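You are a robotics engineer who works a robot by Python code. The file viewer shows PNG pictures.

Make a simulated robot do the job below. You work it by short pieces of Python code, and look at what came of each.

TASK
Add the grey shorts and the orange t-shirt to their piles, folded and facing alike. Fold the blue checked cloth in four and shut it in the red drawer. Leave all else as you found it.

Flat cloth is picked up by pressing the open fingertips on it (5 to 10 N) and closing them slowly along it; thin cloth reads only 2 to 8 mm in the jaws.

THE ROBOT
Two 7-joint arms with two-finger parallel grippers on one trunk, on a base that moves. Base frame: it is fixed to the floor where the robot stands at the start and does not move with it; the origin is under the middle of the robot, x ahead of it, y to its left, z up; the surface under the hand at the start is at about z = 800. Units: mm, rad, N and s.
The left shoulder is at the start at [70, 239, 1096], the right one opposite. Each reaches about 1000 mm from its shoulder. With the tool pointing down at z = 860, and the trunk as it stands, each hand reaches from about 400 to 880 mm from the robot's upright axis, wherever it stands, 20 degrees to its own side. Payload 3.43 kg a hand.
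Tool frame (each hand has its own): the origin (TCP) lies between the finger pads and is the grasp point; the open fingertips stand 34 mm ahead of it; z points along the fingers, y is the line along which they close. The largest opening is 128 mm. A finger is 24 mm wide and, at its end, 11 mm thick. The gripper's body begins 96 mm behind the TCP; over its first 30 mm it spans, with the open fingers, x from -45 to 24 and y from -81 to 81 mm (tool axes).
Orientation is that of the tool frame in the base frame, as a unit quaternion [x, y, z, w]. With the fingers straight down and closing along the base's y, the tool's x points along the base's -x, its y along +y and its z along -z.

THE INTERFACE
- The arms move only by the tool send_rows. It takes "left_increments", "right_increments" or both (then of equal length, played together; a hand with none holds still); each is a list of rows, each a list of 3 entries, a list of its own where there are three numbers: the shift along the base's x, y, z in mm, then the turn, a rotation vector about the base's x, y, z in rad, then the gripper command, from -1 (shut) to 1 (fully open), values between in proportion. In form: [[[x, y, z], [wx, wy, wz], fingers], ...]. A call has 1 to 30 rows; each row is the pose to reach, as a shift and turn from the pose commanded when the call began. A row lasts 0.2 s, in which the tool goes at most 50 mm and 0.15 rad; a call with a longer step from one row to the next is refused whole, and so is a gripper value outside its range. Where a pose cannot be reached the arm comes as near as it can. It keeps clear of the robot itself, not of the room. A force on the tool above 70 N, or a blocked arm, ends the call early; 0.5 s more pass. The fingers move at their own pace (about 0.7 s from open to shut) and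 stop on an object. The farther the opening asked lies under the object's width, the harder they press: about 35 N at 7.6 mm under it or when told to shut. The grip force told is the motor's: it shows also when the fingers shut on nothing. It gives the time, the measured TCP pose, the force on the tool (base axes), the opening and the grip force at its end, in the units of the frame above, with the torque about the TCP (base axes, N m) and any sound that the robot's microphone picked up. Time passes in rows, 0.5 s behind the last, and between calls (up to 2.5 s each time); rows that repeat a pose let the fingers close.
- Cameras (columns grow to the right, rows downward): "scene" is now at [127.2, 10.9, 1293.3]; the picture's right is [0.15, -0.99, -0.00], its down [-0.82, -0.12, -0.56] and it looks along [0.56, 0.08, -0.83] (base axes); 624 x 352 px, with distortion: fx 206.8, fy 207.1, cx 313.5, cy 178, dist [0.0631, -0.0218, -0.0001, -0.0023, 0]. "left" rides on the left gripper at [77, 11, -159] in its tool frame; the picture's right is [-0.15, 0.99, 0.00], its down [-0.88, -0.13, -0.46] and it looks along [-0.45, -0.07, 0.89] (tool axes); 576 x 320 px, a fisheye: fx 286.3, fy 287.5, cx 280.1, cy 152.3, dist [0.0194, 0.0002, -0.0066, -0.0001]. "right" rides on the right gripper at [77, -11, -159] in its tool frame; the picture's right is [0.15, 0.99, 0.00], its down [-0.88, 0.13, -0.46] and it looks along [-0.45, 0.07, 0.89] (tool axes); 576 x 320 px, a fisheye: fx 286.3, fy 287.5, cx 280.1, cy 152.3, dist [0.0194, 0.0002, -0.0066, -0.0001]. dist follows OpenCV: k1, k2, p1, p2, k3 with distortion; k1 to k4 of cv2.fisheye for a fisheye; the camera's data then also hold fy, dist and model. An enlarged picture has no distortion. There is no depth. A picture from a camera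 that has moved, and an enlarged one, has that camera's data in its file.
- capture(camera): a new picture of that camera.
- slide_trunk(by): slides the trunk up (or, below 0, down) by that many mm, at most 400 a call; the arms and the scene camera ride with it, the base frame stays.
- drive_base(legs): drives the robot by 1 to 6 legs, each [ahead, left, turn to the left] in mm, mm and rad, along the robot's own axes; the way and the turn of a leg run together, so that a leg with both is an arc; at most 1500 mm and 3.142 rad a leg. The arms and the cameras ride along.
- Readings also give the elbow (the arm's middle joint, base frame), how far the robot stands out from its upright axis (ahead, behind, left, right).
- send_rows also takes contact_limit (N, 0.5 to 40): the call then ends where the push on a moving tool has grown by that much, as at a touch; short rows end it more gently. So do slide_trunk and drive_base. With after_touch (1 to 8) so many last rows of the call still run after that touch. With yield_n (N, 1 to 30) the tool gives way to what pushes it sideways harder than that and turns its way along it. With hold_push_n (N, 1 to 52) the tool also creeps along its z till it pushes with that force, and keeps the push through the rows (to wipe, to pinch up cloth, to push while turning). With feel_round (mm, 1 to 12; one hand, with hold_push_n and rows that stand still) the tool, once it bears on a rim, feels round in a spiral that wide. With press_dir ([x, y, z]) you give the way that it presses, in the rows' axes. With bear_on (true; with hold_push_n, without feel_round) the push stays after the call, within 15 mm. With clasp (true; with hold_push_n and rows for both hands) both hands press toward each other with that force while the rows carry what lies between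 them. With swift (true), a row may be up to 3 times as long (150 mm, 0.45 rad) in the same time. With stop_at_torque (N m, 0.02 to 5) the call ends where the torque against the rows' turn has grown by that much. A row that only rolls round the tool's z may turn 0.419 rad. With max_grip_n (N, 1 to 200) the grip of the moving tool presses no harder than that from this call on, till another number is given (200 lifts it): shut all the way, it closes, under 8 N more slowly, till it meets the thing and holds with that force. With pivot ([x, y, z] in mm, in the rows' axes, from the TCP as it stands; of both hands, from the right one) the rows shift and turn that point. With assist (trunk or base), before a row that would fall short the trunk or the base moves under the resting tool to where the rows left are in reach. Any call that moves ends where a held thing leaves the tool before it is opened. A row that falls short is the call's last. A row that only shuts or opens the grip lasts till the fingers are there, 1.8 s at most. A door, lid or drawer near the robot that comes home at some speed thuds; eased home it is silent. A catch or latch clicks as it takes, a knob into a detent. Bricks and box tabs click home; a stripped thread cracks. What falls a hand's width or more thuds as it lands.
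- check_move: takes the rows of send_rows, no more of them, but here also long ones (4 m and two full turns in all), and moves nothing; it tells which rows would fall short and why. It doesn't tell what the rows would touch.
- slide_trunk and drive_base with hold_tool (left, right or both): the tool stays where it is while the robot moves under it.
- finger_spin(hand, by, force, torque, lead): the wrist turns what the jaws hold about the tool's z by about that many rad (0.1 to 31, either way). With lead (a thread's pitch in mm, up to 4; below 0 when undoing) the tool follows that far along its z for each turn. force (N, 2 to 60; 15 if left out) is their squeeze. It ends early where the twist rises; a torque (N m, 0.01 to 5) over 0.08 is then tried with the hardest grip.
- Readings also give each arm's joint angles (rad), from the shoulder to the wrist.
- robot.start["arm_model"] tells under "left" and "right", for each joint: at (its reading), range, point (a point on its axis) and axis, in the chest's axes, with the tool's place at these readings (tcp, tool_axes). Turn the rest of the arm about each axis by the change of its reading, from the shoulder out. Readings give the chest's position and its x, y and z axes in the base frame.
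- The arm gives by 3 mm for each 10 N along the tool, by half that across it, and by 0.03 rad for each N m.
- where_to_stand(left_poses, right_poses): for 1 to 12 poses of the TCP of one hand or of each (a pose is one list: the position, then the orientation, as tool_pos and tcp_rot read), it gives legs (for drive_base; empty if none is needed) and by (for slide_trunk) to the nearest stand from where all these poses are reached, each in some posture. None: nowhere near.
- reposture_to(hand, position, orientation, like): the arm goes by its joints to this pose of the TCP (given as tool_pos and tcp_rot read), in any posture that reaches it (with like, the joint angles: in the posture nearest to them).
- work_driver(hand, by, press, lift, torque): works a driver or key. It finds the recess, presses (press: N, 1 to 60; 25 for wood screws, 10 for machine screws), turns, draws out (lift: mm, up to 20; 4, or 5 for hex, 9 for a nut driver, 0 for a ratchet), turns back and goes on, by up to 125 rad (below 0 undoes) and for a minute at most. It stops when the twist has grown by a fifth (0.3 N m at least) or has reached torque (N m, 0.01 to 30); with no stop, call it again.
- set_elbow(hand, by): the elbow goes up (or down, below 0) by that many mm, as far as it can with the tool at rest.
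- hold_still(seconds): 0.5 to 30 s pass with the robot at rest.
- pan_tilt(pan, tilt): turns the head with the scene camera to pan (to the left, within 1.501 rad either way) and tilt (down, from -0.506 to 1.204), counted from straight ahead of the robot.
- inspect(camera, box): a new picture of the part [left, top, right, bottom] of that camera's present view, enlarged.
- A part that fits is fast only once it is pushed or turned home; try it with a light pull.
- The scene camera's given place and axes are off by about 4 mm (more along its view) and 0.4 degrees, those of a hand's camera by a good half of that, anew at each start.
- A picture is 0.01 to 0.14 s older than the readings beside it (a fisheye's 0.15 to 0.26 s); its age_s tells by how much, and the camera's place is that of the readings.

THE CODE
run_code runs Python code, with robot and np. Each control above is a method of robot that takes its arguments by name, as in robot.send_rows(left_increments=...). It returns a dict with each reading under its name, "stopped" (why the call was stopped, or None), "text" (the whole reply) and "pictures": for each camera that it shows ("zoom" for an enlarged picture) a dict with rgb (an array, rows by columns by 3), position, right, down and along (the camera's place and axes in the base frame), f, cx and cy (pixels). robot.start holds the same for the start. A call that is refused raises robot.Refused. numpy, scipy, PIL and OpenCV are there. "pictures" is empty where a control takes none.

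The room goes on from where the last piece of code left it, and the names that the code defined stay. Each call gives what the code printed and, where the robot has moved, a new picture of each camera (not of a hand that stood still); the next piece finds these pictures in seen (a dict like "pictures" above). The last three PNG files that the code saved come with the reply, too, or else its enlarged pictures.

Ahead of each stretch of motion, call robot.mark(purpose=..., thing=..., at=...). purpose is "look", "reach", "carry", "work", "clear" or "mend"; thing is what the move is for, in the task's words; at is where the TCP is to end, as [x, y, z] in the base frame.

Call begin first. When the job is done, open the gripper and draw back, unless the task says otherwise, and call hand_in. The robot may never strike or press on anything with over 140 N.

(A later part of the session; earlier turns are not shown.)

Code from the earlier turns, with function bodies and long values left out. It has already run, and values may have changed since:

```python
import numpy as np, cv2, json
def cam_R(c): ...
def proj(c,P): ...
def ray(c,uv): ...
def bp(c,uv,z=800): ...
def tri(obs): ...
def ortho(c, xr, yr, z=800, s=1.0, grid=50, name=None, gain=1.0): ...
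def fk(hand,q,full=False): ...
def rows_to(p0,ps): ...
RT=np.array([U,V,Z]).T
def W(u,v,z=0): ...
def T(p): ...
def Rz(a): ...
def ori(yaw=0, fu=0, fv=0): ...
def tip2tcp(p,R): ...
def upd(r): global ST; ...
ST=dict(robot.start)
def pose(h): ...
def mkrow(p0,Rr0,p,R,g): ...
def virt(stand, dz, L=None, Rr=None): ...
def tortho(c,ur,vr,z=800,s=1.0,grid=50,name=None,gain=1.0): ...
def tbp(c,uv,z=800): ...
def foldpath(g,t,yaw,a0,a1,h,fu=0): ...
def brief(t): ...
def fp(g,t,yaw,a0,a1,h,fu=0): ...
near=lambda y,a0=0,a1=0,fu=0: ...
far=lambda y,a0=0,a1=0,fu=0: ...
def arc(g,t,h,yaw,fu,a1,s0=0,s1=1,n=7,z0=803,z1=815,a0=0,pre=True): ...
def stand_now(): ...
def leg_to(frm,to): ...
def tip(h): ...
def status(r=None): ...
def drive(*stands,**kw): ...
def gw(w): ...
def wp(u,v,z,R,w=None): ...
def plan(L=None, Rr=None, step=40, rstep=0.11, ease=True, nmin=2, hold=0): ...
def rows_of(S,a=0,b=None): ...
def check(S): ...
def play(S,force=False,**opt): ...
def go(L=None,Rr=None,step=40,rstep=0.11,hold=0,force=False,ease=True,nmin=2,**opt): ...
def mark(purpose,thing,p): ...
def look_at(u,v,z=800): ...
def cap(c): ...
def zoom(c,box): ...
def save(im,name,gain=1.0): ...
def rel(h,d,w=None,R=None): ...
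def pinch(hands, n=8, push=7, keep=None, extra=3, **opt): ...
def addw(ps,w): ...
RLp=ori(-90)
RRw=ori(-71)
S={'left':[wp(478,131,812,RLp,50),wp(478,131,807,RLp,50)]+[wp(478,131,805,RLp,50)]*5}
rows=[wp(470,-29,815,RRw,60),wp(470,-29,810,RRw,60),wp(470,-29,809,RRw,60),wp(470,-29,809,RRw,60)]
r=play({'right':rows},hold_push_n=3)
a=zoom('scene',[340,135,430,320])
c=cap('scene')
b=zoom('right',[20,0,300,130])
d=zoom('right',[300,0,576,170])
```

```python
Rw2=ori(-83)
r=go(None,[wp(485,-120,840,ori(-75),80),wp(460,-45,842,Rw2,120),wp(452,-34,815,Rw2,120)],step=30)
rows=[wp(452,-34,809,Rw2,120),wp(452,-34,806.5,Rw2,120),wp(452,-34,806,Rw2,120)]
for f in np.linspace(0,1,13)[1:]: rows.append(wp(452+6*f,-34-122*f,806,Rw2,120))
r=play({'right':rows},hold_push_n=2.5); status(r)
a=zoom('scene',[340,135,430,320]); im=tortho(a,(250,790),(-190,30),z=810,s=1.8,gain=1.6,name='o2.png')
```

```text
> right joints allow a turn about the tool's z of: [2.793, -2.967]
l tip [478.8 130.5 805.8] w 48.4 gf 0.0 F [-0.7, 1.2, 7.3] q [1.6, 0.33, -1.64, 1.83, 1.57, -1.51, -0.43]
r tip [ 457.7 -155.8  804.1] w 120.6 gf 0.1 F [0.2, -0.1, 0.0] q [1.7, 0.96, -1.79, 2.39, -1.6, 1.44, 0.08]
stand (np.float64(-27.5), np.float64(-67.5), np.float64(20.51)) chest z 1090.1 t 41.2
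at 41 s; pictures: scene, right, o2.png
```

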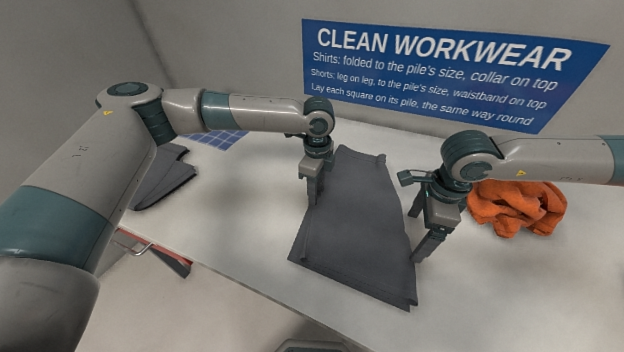

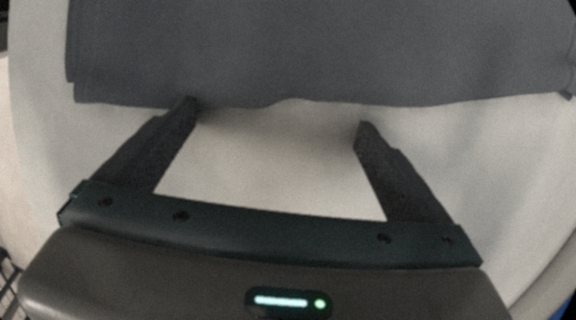

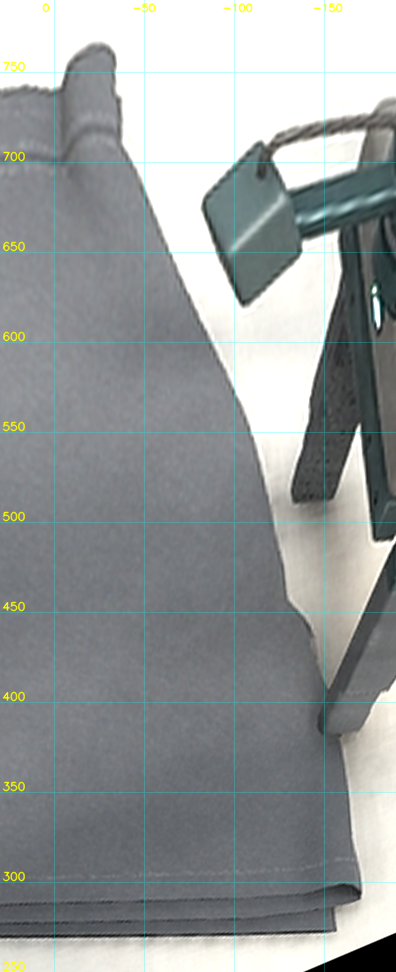

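```python
a=zoom('scene',[270,135,430,320]); im=tortho(a,(240,790),(-200,200),z=807,s=1.6,gain=1.6,name='o2.png')
b=zoom('scene',[360,140,400,175]); d=zoom('scene',[280,215,340,290]); save(np.vstack([b['rgb'],d['rgb']]),'z1.png',1.5)
```

```text
at 41 s; pictures: o2.png, z1.png
```

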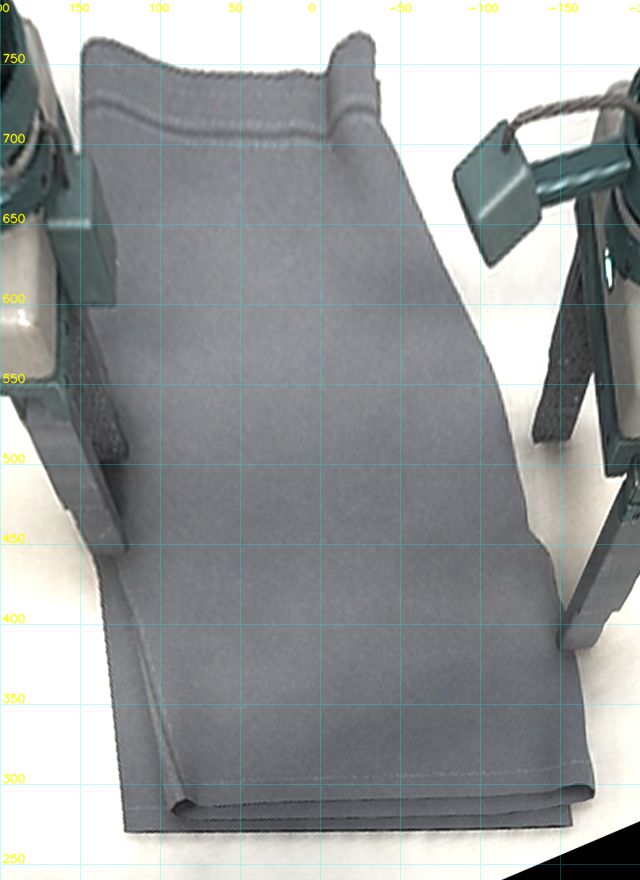

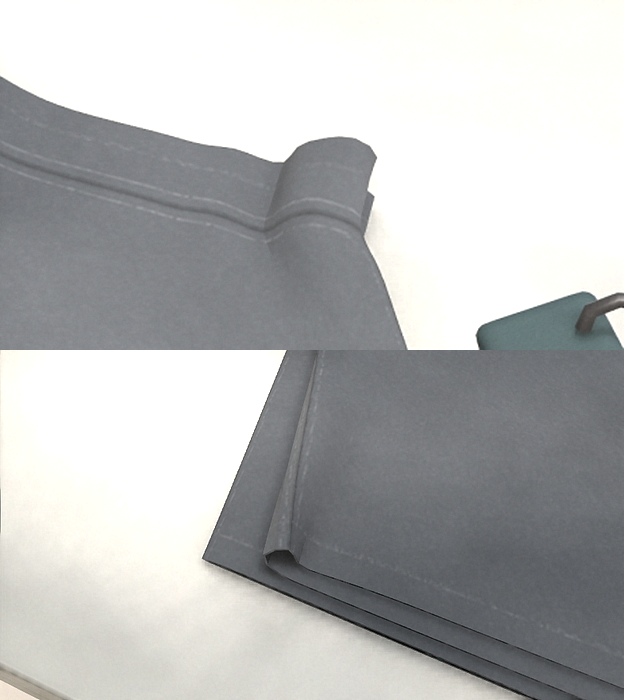

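```python
mark('reach','grey shorts',wp(478,-105,806,RLp)[0])
r=go([wp(478,131,812,RLp,52),wp(478,131,814,RLp,62),wp(478,131,812,RLp,62)],[wp(461,-152,828,ori(-85),105),wp(476,-110,830,RLp,64),wp(478,-104,812,RLp,62)],step=22)
S={'left':[wp(478,131,807,RLp,62)]+[wp(478,131,804.5,RLp,62)]*5,'right':[wp(478,-104,807,RLp,62)]+[wp(478,-104,804.5,RLp,62)]*5}
r=play(S,hold_push_n=8); status(r)
r=pinch(['left','right'],n=10,push=8); status(r)
a=zoom('left',[220,50,360,170]); b=zoom('right',[210,50,350,170])
save(np.hstack([a['rgb'],b['rgb']]),'z1.png',1.6)
```

```text
> left joints allow a turn about the tool's z of: [2.443, -3.316]
  > right joints allow a turn about the tool's z of: [2.793, -3.142]
l tip [478.2 131.5 805.1] w 62.0 gf 0.1 F [-1.0, 1.0, 9.0] q [1.59, 0.33, -1.64, 1.83, 1.56, -1.51, -0.42]
r tip [ 478.1 -104.1  804.2] w 60.8 gf 1.0 F [0.7, -1.5, 9.0] q [1.7, 0.82, -1.77, 2.26, -1.58, 1.43, 0.22]
stand (np.float64(-27.5), np.float64(-67.5), np.float64(20.51)) chest z 1090.1 t 44.5
  > left joints allow a turn about the tool's z of: [2.443, -3.316]
  > right joints allow a turn about the tool's z of: [2.793, -3.142]
l tip [479.1 130.6 805.3] w 7.8 gf 13.2 F [-0.1, -0.5, 8.2] q [1.59, 0.33, -1.63, 1.82, 1.57, -1.51, -0.43]
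r tip [ 477.5 -103.6  805.7] w 8.4 gf 19.7 F [0.4, 0.6, 7.2] q [1.69, 0.82, -1.76, 2.27, -1.59, 1.44, 0.22]
stand (np.float64(-27.5), np.float64(-67.5), np.float64(20.51)) chest z 1090.2 t 54.0
at 54 s; pictures: scene, right, left, z1.png
```

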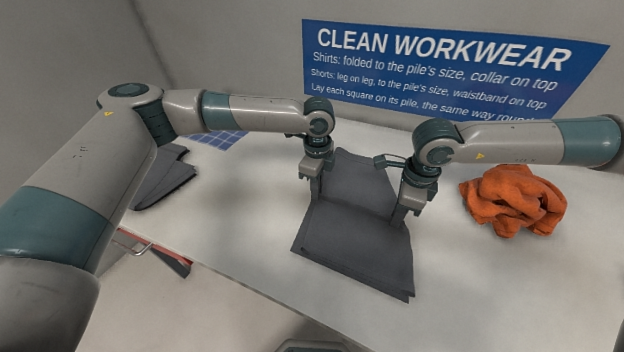

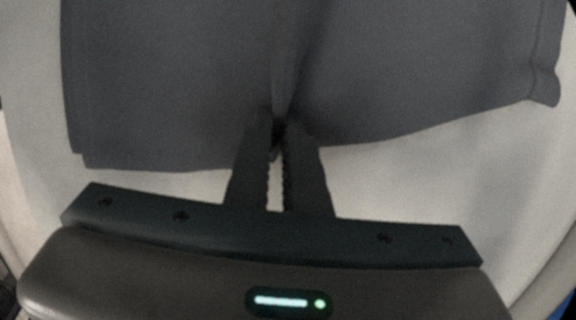

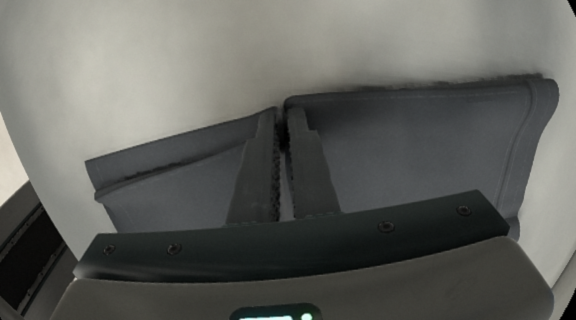

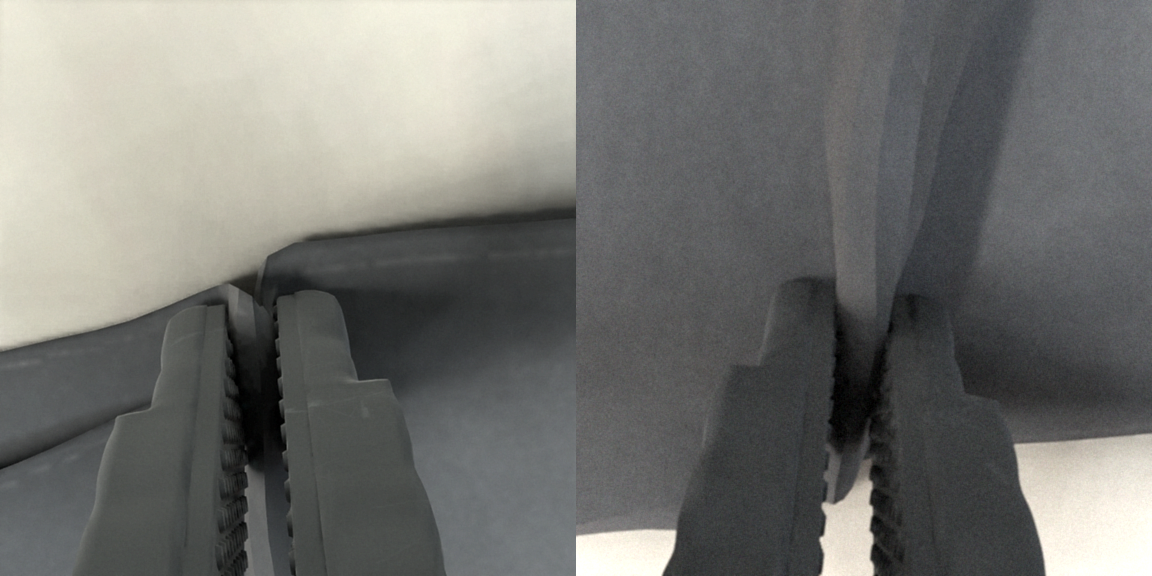

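```python
mark('carry','grey shorts',wp(262,826,840,ori(-90,50))[0])
r=go([wp(479,131,880,RLp,0),wp(490,131,1105,ori(-90,5),0)],[wp(478,-104,880,RLp,0),wp(490,-104,1105,ori(-90,5),0)],step=30); status(r)
def lay(v):
    return [wp(520,v,1100,ori(-90,20))[:2],wp(520,v,1067,ori(-90,22))[:2],wp(400,v,960,ori(-90,35))[:2],wp(300,v,870,ori(-90,46))[:2],wp(260,v,838,ori(-90,50))[:2],wp(215,v,860,ori(-90,50))[:2]]
for stand in [(-250,560,20.5),(-290,540,20.5),(-250,700,0),(-290,700,0),(-270,630,10)]:
    print(stand,[brief(virt(stand,dz,lay(826),lay(591))) for dz in (0,100)])
```

```text
> left joints allow a turn about the tool's z of: [2.443, -4.189]
  > right joints allow a turn about the tool's z of: [3.316, -3.142]
l tip [ 489.6  131.3 1100.4] w 7.4 gf 12.3 F [-0.5, -0.7, -1.6] q [2.03, 0.29, -1.44, 1.6, 1.96, -1.76, -0.56]
r tip [ 491.1 -104.6 1100.9] w 8.1 gf 18.5 F [0.6, 1.0, -1.4] q [2.16, 0.76, -1.51, 2.0, -1.06, 1.81, 0.09]
stand (np.float64(-27.5), np.float64(-67.5), np.float64(20.51)) chest z 1090.4 t 57.1
(-250, 560, 20.5) ['l[6] joint 4 at its end (1 is at  32.0/0.0 | r[5,6] joint 4 at its end (1 is at  44.0/0.052', 'r[6] joint 4 at its end (1 is at  11.0/0.0']
(-290, 540, 20.5) ['l[1] is stretched 19.0/0.017 | r[6] joint 4 at its end (1 is at  16.0/0.0', 'OK']
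(-250, 700, 0) ['l[4,5,6] joint 4 at its end (1 is at  5.0/0.0 | r[5,6] joint 4 at its end (1 is at  43.0/0.052', 'l[6] joint 4 at its end (1 is at  49.0/0.0 | r[6] joint 4, 5 at its end (1 is  35.0/0.0']
(-290, 700, 0) ['l[5,6] joint 4 at its end (1 is at  10.0/0.017 | r[6] joint 4 at its end (1 is at  45.0/0.0', 'l[6] joint 4 at its end (1 is at  16.0/0.0']
(-270, 630, 10) ['l[5,6] joint 4 at its end (1 is at  4.0/0.0 | r[5,6] joint 4 at its end (1 is at  26.0/0.035', 'l[6] joint 4 at its end (1 is at  14.0/0.0 | r[6] joint 4, 6 at its end (1 is  17.0/0.0']
at 61 s; pictures: scene, right, left
```

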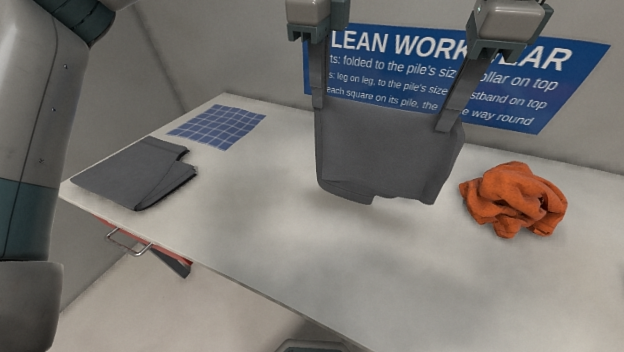

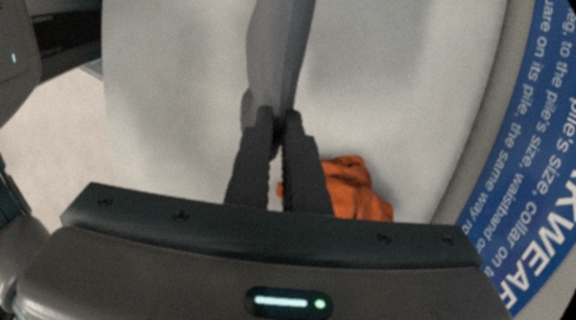

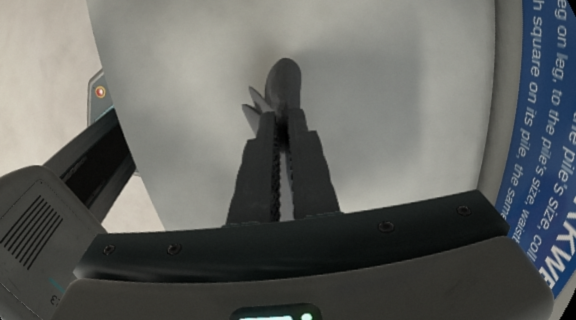

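```python
c=seen['scene']
a=zoom('scene',[40,220,220,340]); save(a,'z1.png',1.3)
print(tbp(c,[(60,312),(95,283),(128,256)],0))
print(ST['stands out'],T(ST['left_elbow']),T(ST['right_elbow']))
b=zoom('scene',[290,70,490,220]); save(b,'z2.png',1.4)
def lay(v,e=42):
    return [wp(520,v,1100,ori(-90,20))[:2],wp(520,v,1067,ori(-90,22))[:2],wp(400,v,960,ori(-90,32))[:2],wp(300,v,870,ori(-90,e-3))[:2],wp(260,v,838,ori(-90,e))[:2],wp(215,v,870,ori(-90,e-6))[:2]]
for stand in [(-290,540,20.5),(-280,560,20.5),(-300,620,10),(-310,690,0)]:
    print(stand,[brief(virt(stand,dz,lay(826),lay(591))) for dz in (0,100)])
```

```text
[[-144.1 1317.8    0. ]
 [  20.6 1300.1    0. ]
 [ 198.2 1282.     0. ]]
[620.0, 300.0, 400.0, 580.0] [ 271.8  394.4 1281. ] [ 472.4 -429.8 1279. ]
(-290, 540, 20.5) ['l[1] is stretched 19.0/0.017', 'OK']
(-280, 560, 20.5) ['l[1] is stretched 4.0/0.0 | r[6] joint 4 at its end (1 is at  28.0/0.052', 'OK']
(-300, 620, 10) ['OK', 'OK']
(-310, 690, 0) ['OK', 'OK']
at 61 s; pictures: scene, z1.png, z2.png
```

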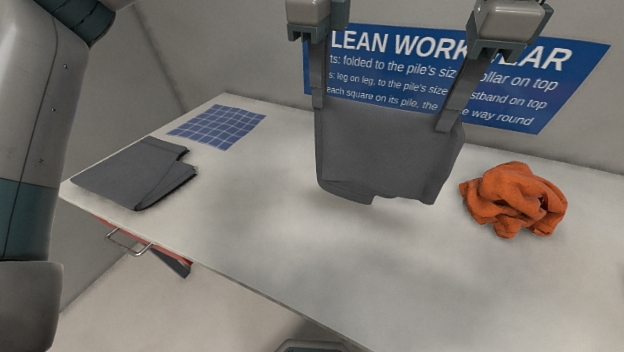

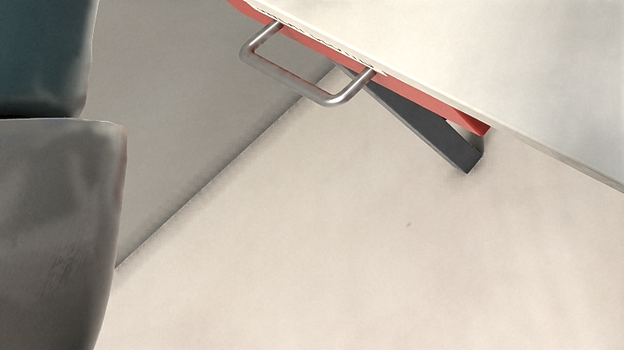

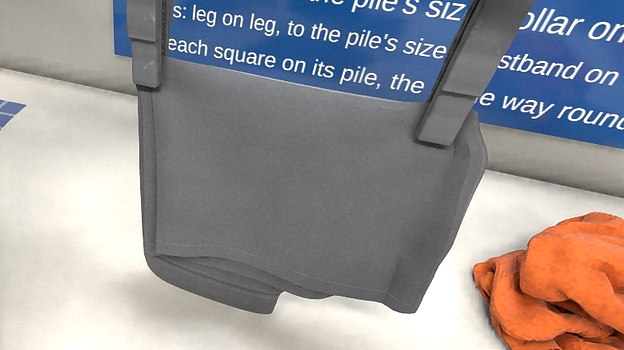

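```python
print(tbp(a,[(118,268),(335,68),(470,174)],0))
sA=(-295,575,14)
print(brief(virt(sA,0,lay(826),lay(591))))
r=drive(sA); status(r)
r=look_at(400,700,830)
```

```text
[[-146.4 1307.8    0. ]
 [ 282.1 1305.2    0. ]
 [ 227.6  845.5    0. ]]
OK
l tip [ 251.8  698.4 1100.1] w 7.4 gf 12.6 F [-0.5, -0.9, -1.2] q [2.03, 0.29, -1.44, 1.6, 1.96, -1.76, -0.55]
r tip [ 224.6  464.3 1100.5] w 8.1 gf 18.5 F [0.9, 0.7, -1.7] q [2.16, 0.76, -1.51, 2.0, -1.06, 1.81, 0.09]
stand (np.float64(-287.4), np.float64(560.0), np.float64(13.64)) chest z 1090.4 t 64.9
at 67 s; pictures: scene, right, left
```

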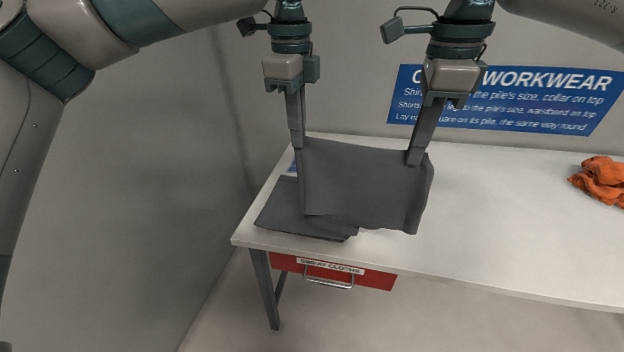

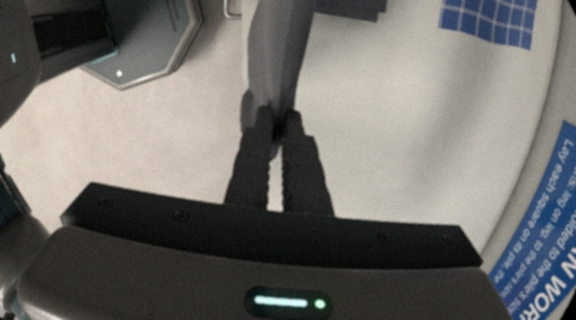

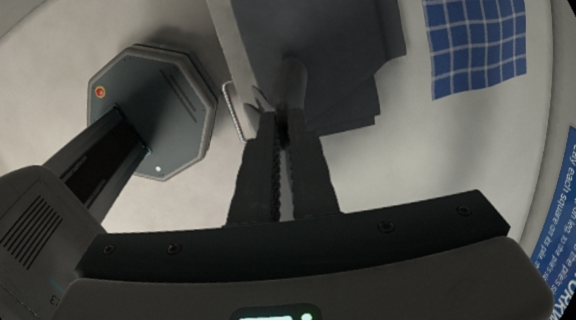

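```python
im1=tortho(seen['left'],(150,600),(480,920),z=827,s=1.4,gain=1.7); im2=tortho(seen['scene'],(150,600),(480,920),z=827,s=1.4,gain=1.4)
save(np.hstack([im1,im2]),'o1.png')
r=go([wp(420,805,1110,ori(-92,14),0),wp(515,826,1085,ori(-90,22),0)],[wp(410,570,1110,ori(-92,14),0),wp(515,591,1085,ori(-90,22),0)],step=25,hold=2); status(r)
a=zoom('scene',[240,110,400,260]); save(a,'z1.png',1.4)
```

```text
> left joints allow a turn about the tool's z of: [1.745, -4.014]
  > right joints allow a turn about the tool's z of: [3.491, -2.443]
l tip [ 514.3  825.4 1084.6] w 7.4 gf 11.9 F [-0.6, 0.2, -0.2] q [1.92, 0.17, -1.54, 0.84, 1.59, -1.52, -1.12]
r tip [ 514.3  590.2 1084.7] w 7.8 gf 17.7 F [1.3, 0.2, -1.0] q [2.01, 0.36, -1.69, 1.2, -1.54, 1.57, -0.52]
stand (np.float64(-287.5), np.float64(560.1), np.float64(13.64)) chest z 1091.1 t 71.8
at 73 s; pictures: scene, right, left, o1.png, z1.png
```

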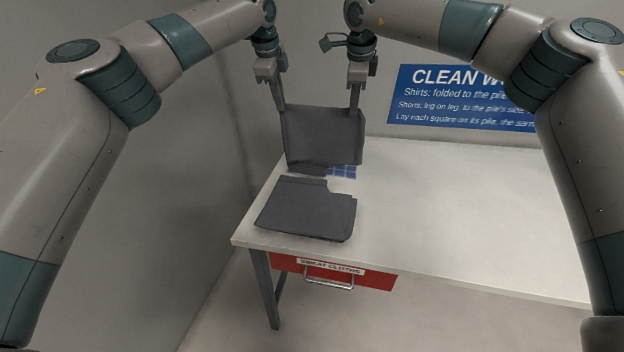

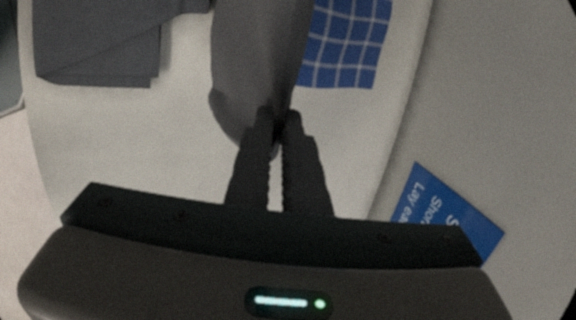

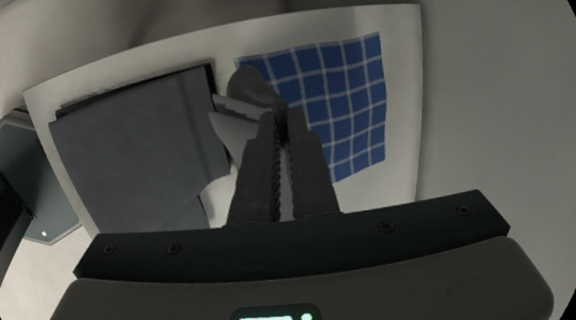

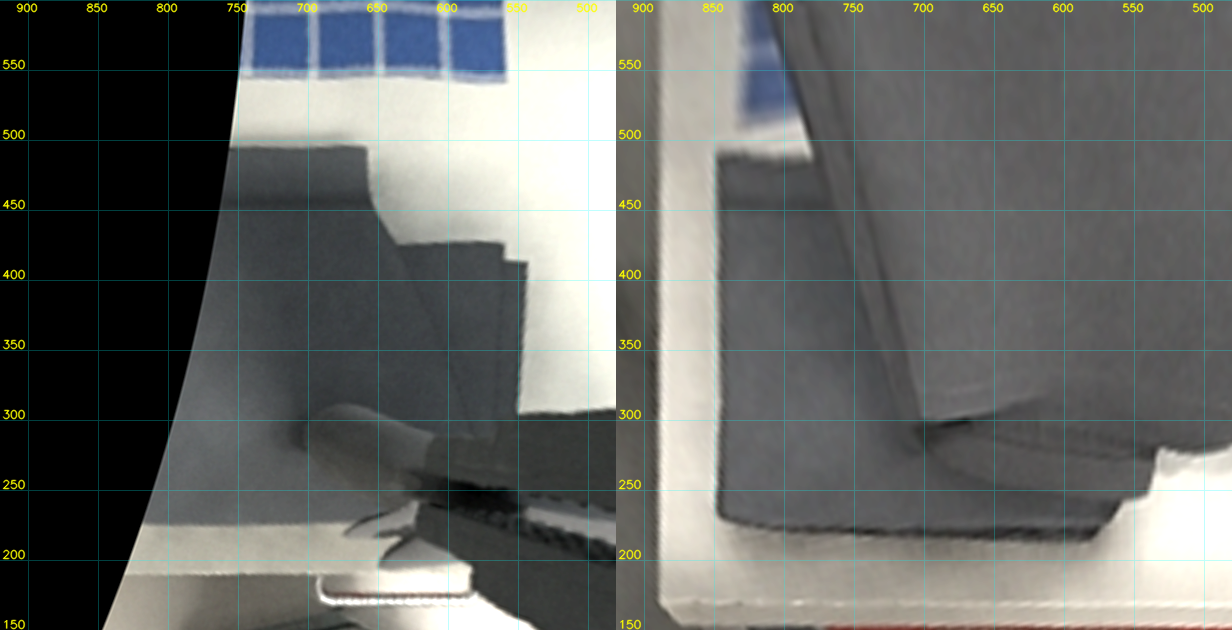

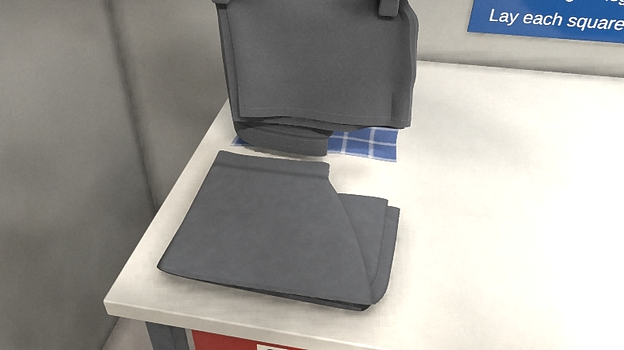

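```python
def lp(v): return [wp(506,v,1063,ori(-90,22),0),wp(400,v,966,ori(-90,31),0),wp(300,v,876,ori(-90,39),0),wp(268,v,850,ori(-90,42),0)]
r=go(lp(827),lp(592),step=22); status(r)
a=zoom('scene',[240,150,400,260]); save(a,'z1.png',1.4)
tortho(a,(150,600),(480,920),z=840,s=1.6,gain=1.4,name='o1.png')
```

```text
> left joints allow a turn about the tool's z of: [3.491, -4.014]
  > right joints allow a turn about the tool's z of: [2.443, -4.189]
l tip [267.4 828.1 851.1] w 7.1 gf 11.2 F [-0.7, 0.6, 1.9] q [1.59, 0.76, -1.72, 2.37, 0.74, -1.36, -0.06]
r tip [267.8 593.  851.2] w 7.8 gf 17.2 F [3.1, -0.6, 0.0] q [1.8, 0.34, -1.94, 2.4, -2.2, 1.71, 0.74]
stand (np.float64(-287.4), np.float64(560.1), np.float64(13.64)) chest z 1089.3 t 77.6
at 78 s; pictures: scene, right, left, z1.png, o1.png
```

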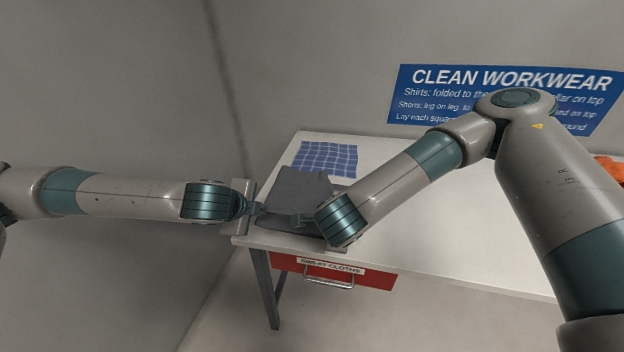

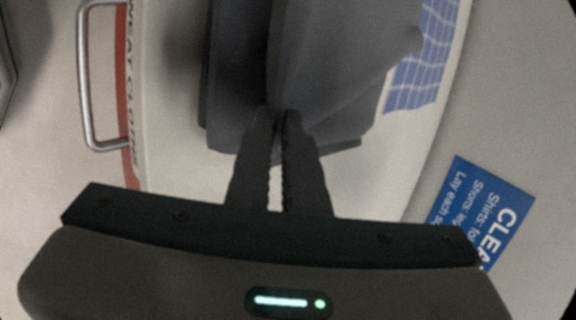

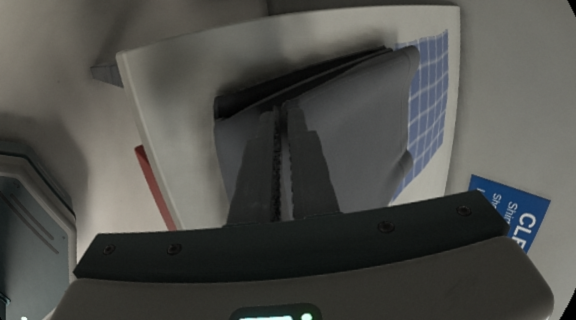

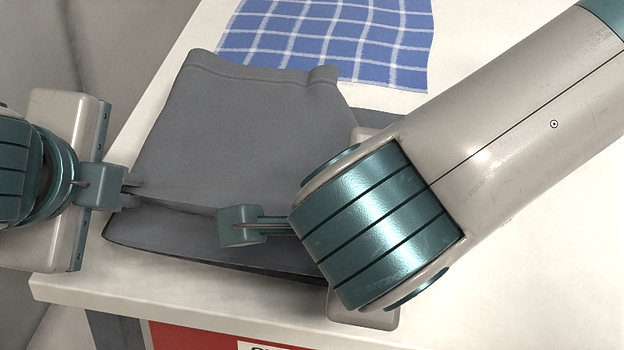

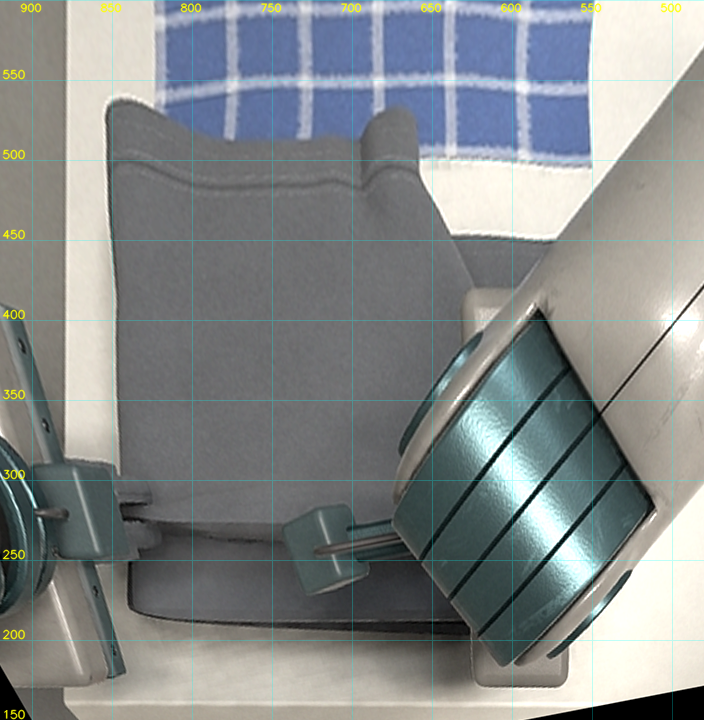

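```python
Rl=ori(-90,42)
r=go([wp(246,826,843,Rl,0)],[wp(246,591,843,Rl,0)],step=12)
def off(v): return [wp(254,v,850,Rl,28),wp(222,v,866,Rl,30),wp(200,v,925,ori(-90,30),40)]
mark('clear','grey shorts',off(826)[-1][0])
r=go([wp(254,826,850,Rl,28)],[wp(254,591,850,Rl,28)],hold=1)
r=go(off(826)[1:],off(591)[1:],step=22); status(r)
```

```text
> left joints allow a turn about the tool's z of: [2.967, -3.316]
  > right joints allow a turn about the tool's z of: [2.269, -3.665]
l tip [199.7 825.1 925. ] w 40.3 gf 0.0 F [-0.8, 1.6, 0.9] q [1.81, 0.76, -1.61, 2.42, 1.25, -1.46, -0.11]
r tip [199.9 591.1 925.3] w 40.0 gf 0.0 F [2.0, -1.3, 0.0] q [2.0, 0.36, -1.76, 2.42, -1.73, 1.59, 0.7]
stand (np.float64(-287.5), np.float64(560.1), np.float64(13.64)) chest z 1090.8 t 82.7
at 83 s; pictures: scene, right, left
```

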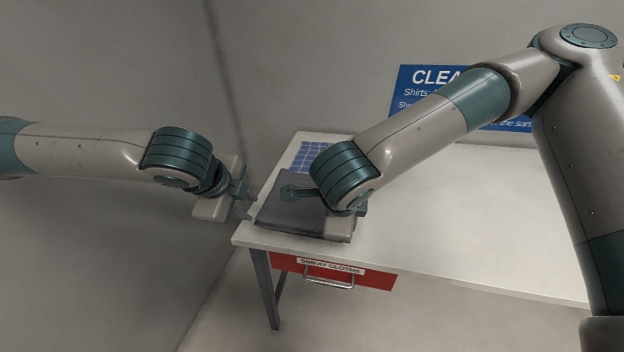

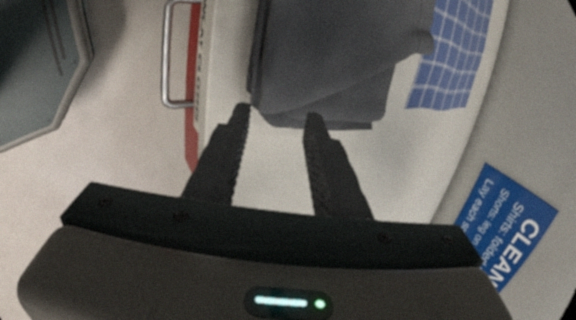

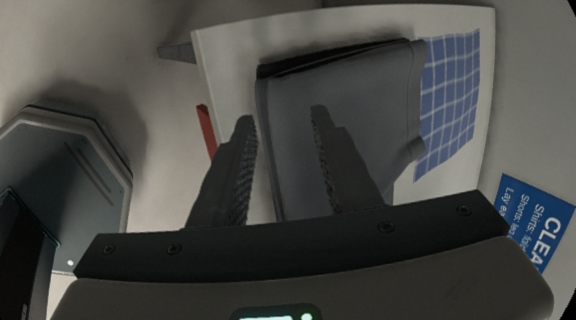

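```python
def rwp(x,y,z,yaw=0,fu=0,fv=0,w=None):
    # tip pose in the robot's own frame
    bx,by,bh=ST['robot x, y, heading']; M=Rz(bh)
    R=M@RT.T@ori(yaw,fu,fv); return (tip2tcp(M@np.array([x,y,z])+[bx,by,0],R),R,w)
mark('clear','grey shorts',rwp(540,260,1060)[0])
r=go([rwp(540,270,1060,-10,10,0,70)],[rwp(540,-240,1060,0,10,0,70)]); status(r)
a=zoom('scene',[240,150,400,260]); save(a,'z1.png',1.4)
tortho(a,(150,600),(480,920),z=838,s=1.6,gain=1.4,name='o1.png')
```

```text
> left joints allow a turn about the tool's z of: [4.014, -2.094]
  > right joints allow a turn about the tool's z of: [5.236, -1.047]
l tip [ 174.6  950.1 1059.8] w 71.3 gf 0.0 F [-0.9, 0.3, 0.2] q [2.04, 0.89, -1.51, 1.97, 1.86, -1.76, 0.95]
r tip [ 294.2  453.4 1059.3] w 71.0 gf 0.0 F [0.3, -0.7, -0.3] q [2.12, 0.83, -1.61, 1.97, -1.25, 1.68, -1.98]
stand (np.float64(-287.5), np.float64(560.1), np.float64(13.64)) chest z 1089.9 t 87.2
at 87 s; pictures: scene, right, left, z1.png, o1.png
```

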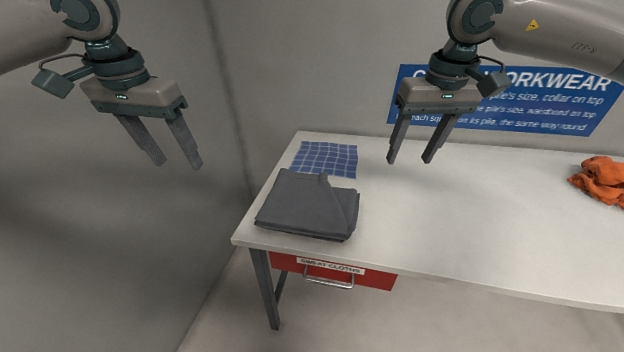

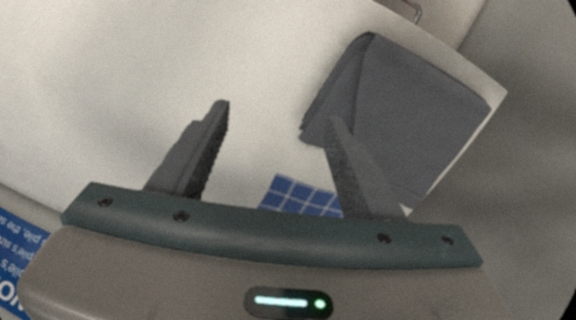

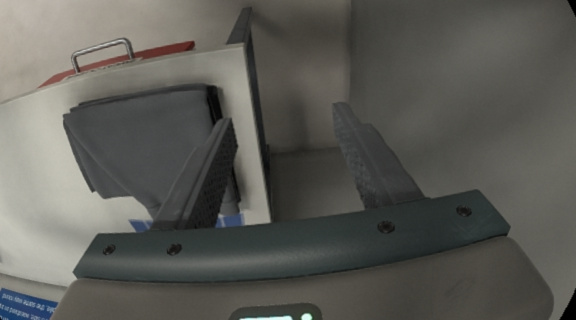

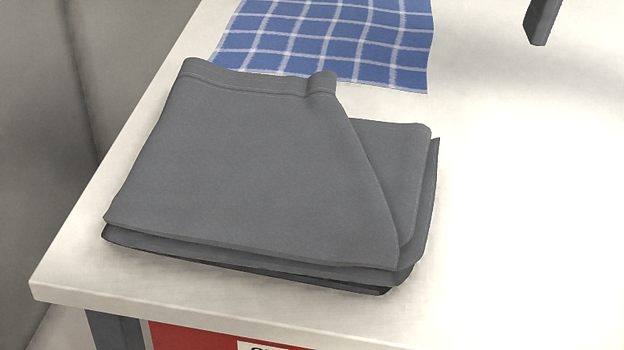

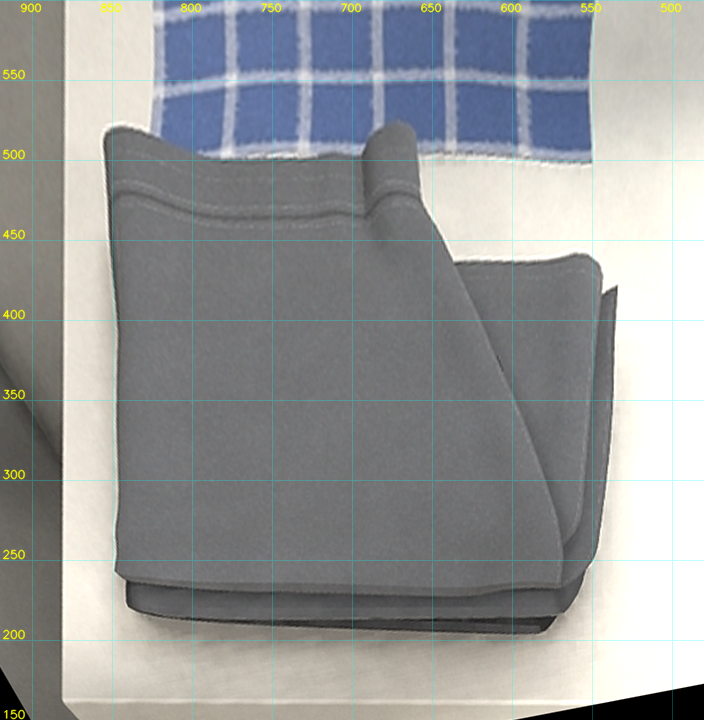

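```python
Zdrawer0=zoom('scene',[255,235,405,305])
mark('reach','orange t-shirt',W(650,-400,900))
r=drive((-110,-400,0)); status(r)
r=look_at(520,-500)
c=cap('scene'); tortho(c,(100,1050),(-1250,350),z=800,s=0.85,name='o1.png')
```

```text
l tip [ 420.3 -107.6 1059.7] w 71.3 gf 0.1 F [0.0, 0.6, 0.5] q [2.04, 0.89, -1.51, 1.97, 1.86, -1.76, 0.95]
r tip [ 417.1 -618.3 1060. ] w 71.0 gf 0.0 F [0.7, -0.5, -0.4] q [2.12, 0.83, -1.61, 1.97, -1.25, 1.68, -1.99]
stand (np.float64(-124.7), np.float64(-376.0), np.float64(-0.63)) chest z 1089.9 t 92.3
at 93 s; pictures: scene, right, left, o1.png
```

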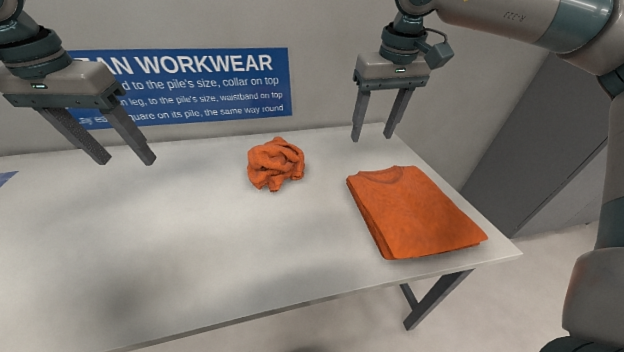

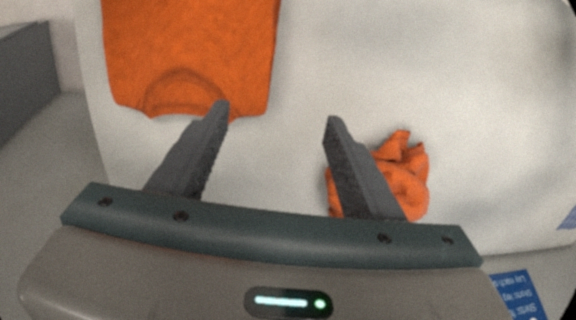

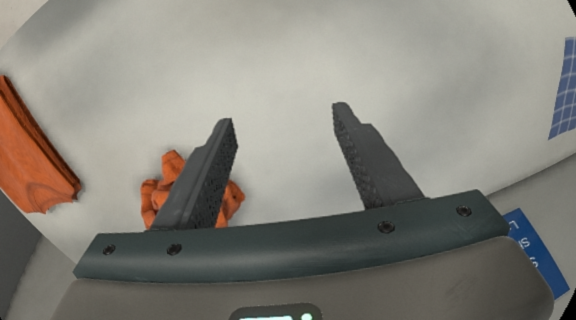

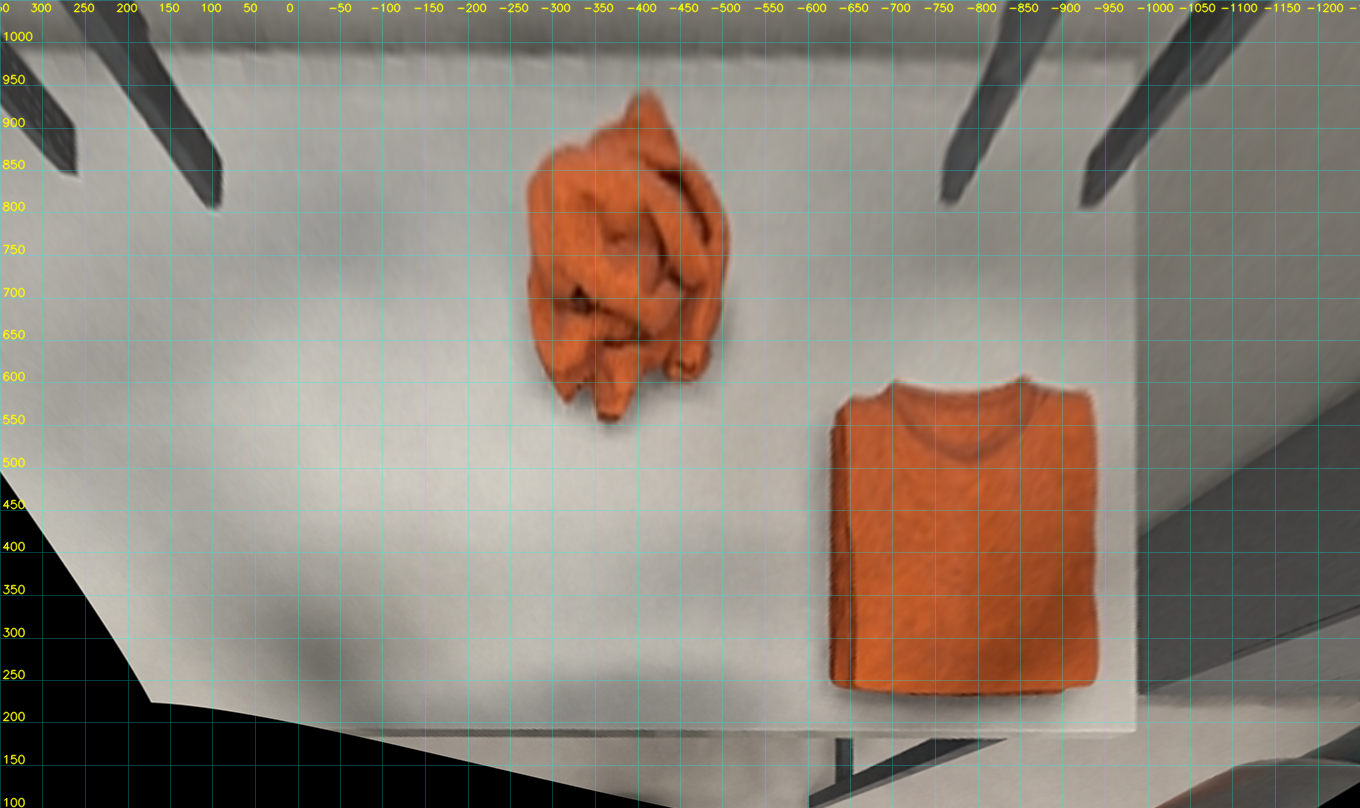

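```python
Zs=zoom('scene',[335,150,500,270]); Zr=zoom('right',[90,0,290,130]); Zl=zoom('left',[0,65,100,225])
save(Zs,'z1.png'); save(np.hstack([Zr['rgb'],Zl['rgb']]),'z2.png')
Zc=zoom('scene',[235,130,320,198]); Zc2=zoom('right',[315,120,440,230])
im=np.zeros((700,1248+576,3),np.uint8); im[:,:1248]=cv2.resize(Zc['rgb'],(1248,700),interpolation=cv2.INTER_CUBIC); im[:576,1248:]=Zc2['rgb']; save(im,'z3.png')
```

```text
at 93 s; pictures: z1.png, z2.png, z3.png
```

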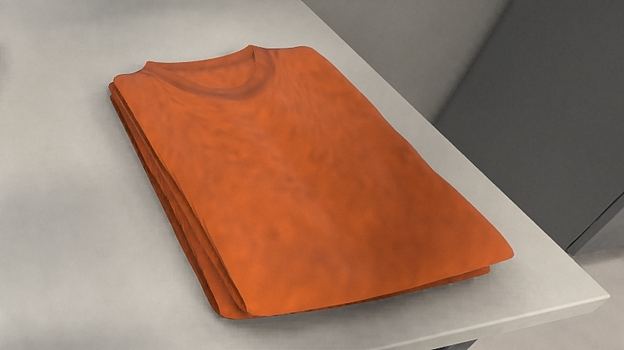

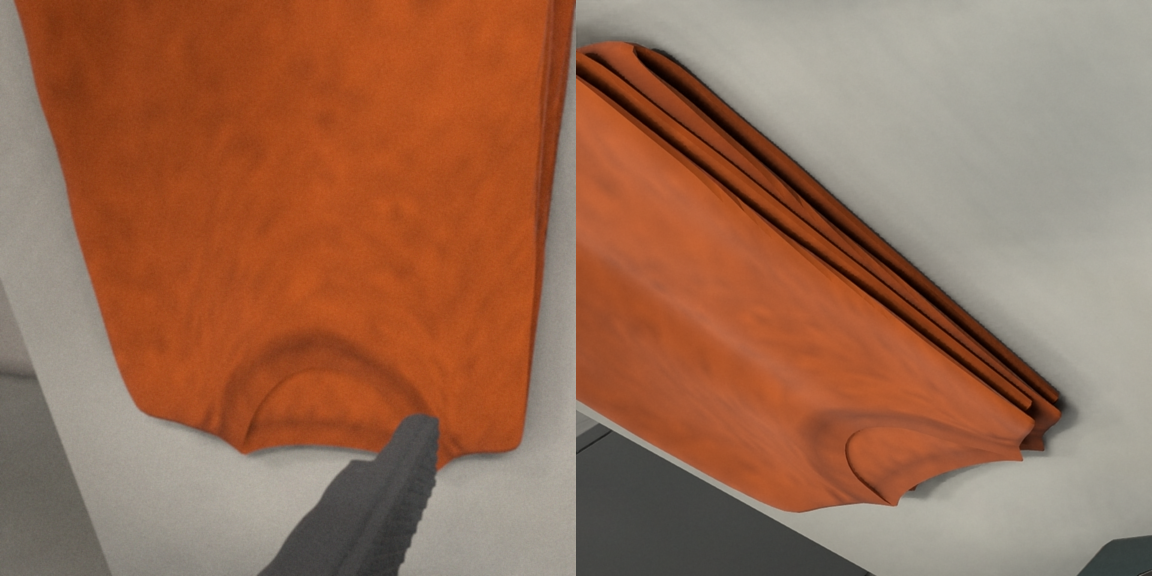

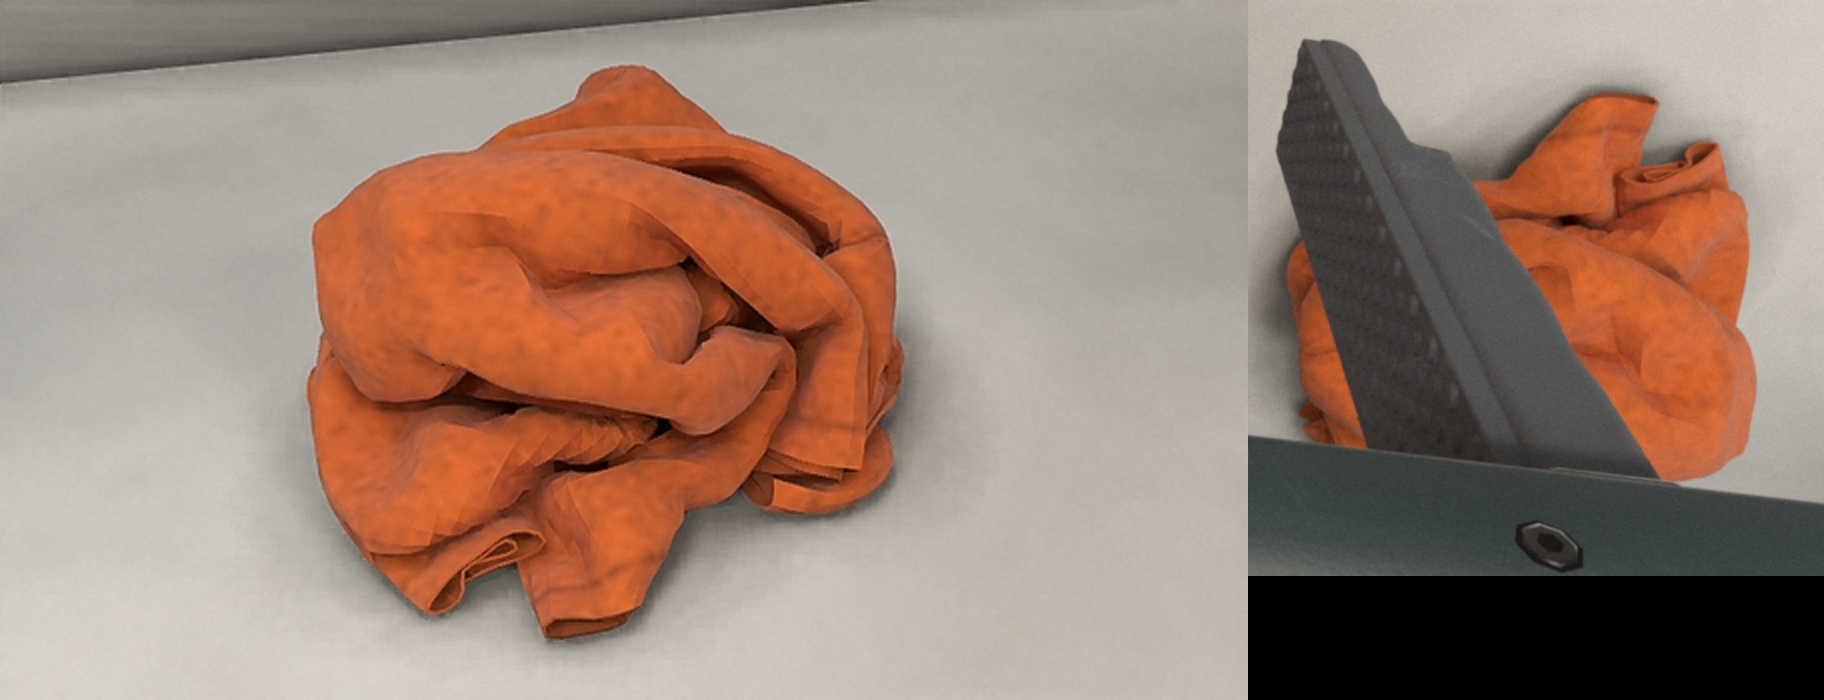

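```python
def ttri(obs):
    P,e=tri(obs); return T(P),e
print('collarL',ttri([(Zs,(148,61)),(Zr,(440,468)),(Zl,(446,460))]))
print('collarR',ttri([(Zs,(250,45)),(Zr,(245,454)),(Zl,(320,505))]))
print('farL',ttri([(Zs,(115,77)),(Zr,(521,447))]),'farR',ttri([(Zs,(308,47)),(Zr,(140,411))]))
print('b left',ttri([(Zc,(273,313)),(Zc2,(408,98))]),'b right',ttri([(Zc,(316,305)),(Zc2,(345,95))]))
print('a tip',ttri([(Zc,(220,302)),(Zc2,(465,145))]))
tortho(Zs,(180,620),(-960,-570),z=835,s=1.6,name='o1.png')
im1=tortho(Zc,(500,760),(-520,-250),z=815,s=2.6,grid=20); im2=tortho(Zc2,(500,760),(-520,-250),z=815,s=2.6,grid=20)
save(np.hstack([im1,im2]),'o2.png')
```

```text
collarL (array([ 577.8, -691.5,  818.3]), [1.2, 4.7, 3.6])
collarR (array([ 586.4, -841.2,  815.9]), [2.1, 3.0, 2.9])
farL (array([ 536.3, -630.7,  836. ]), [1.7, 1.7]) farR (array([ 552.3, -903.9,  826.5]), [3.3, 3.3])
b left (array([ 549.6, -357. ,  804.7]), [4.0, 4.0]) b right (array([ 552. , -385.7,  804.5]), [3.6, 3.6])
a tip (array([ 569. , -321.6,  805. ]), [2.8, 2.8])
at 93 s; pictures: o1.png, o2.png
```

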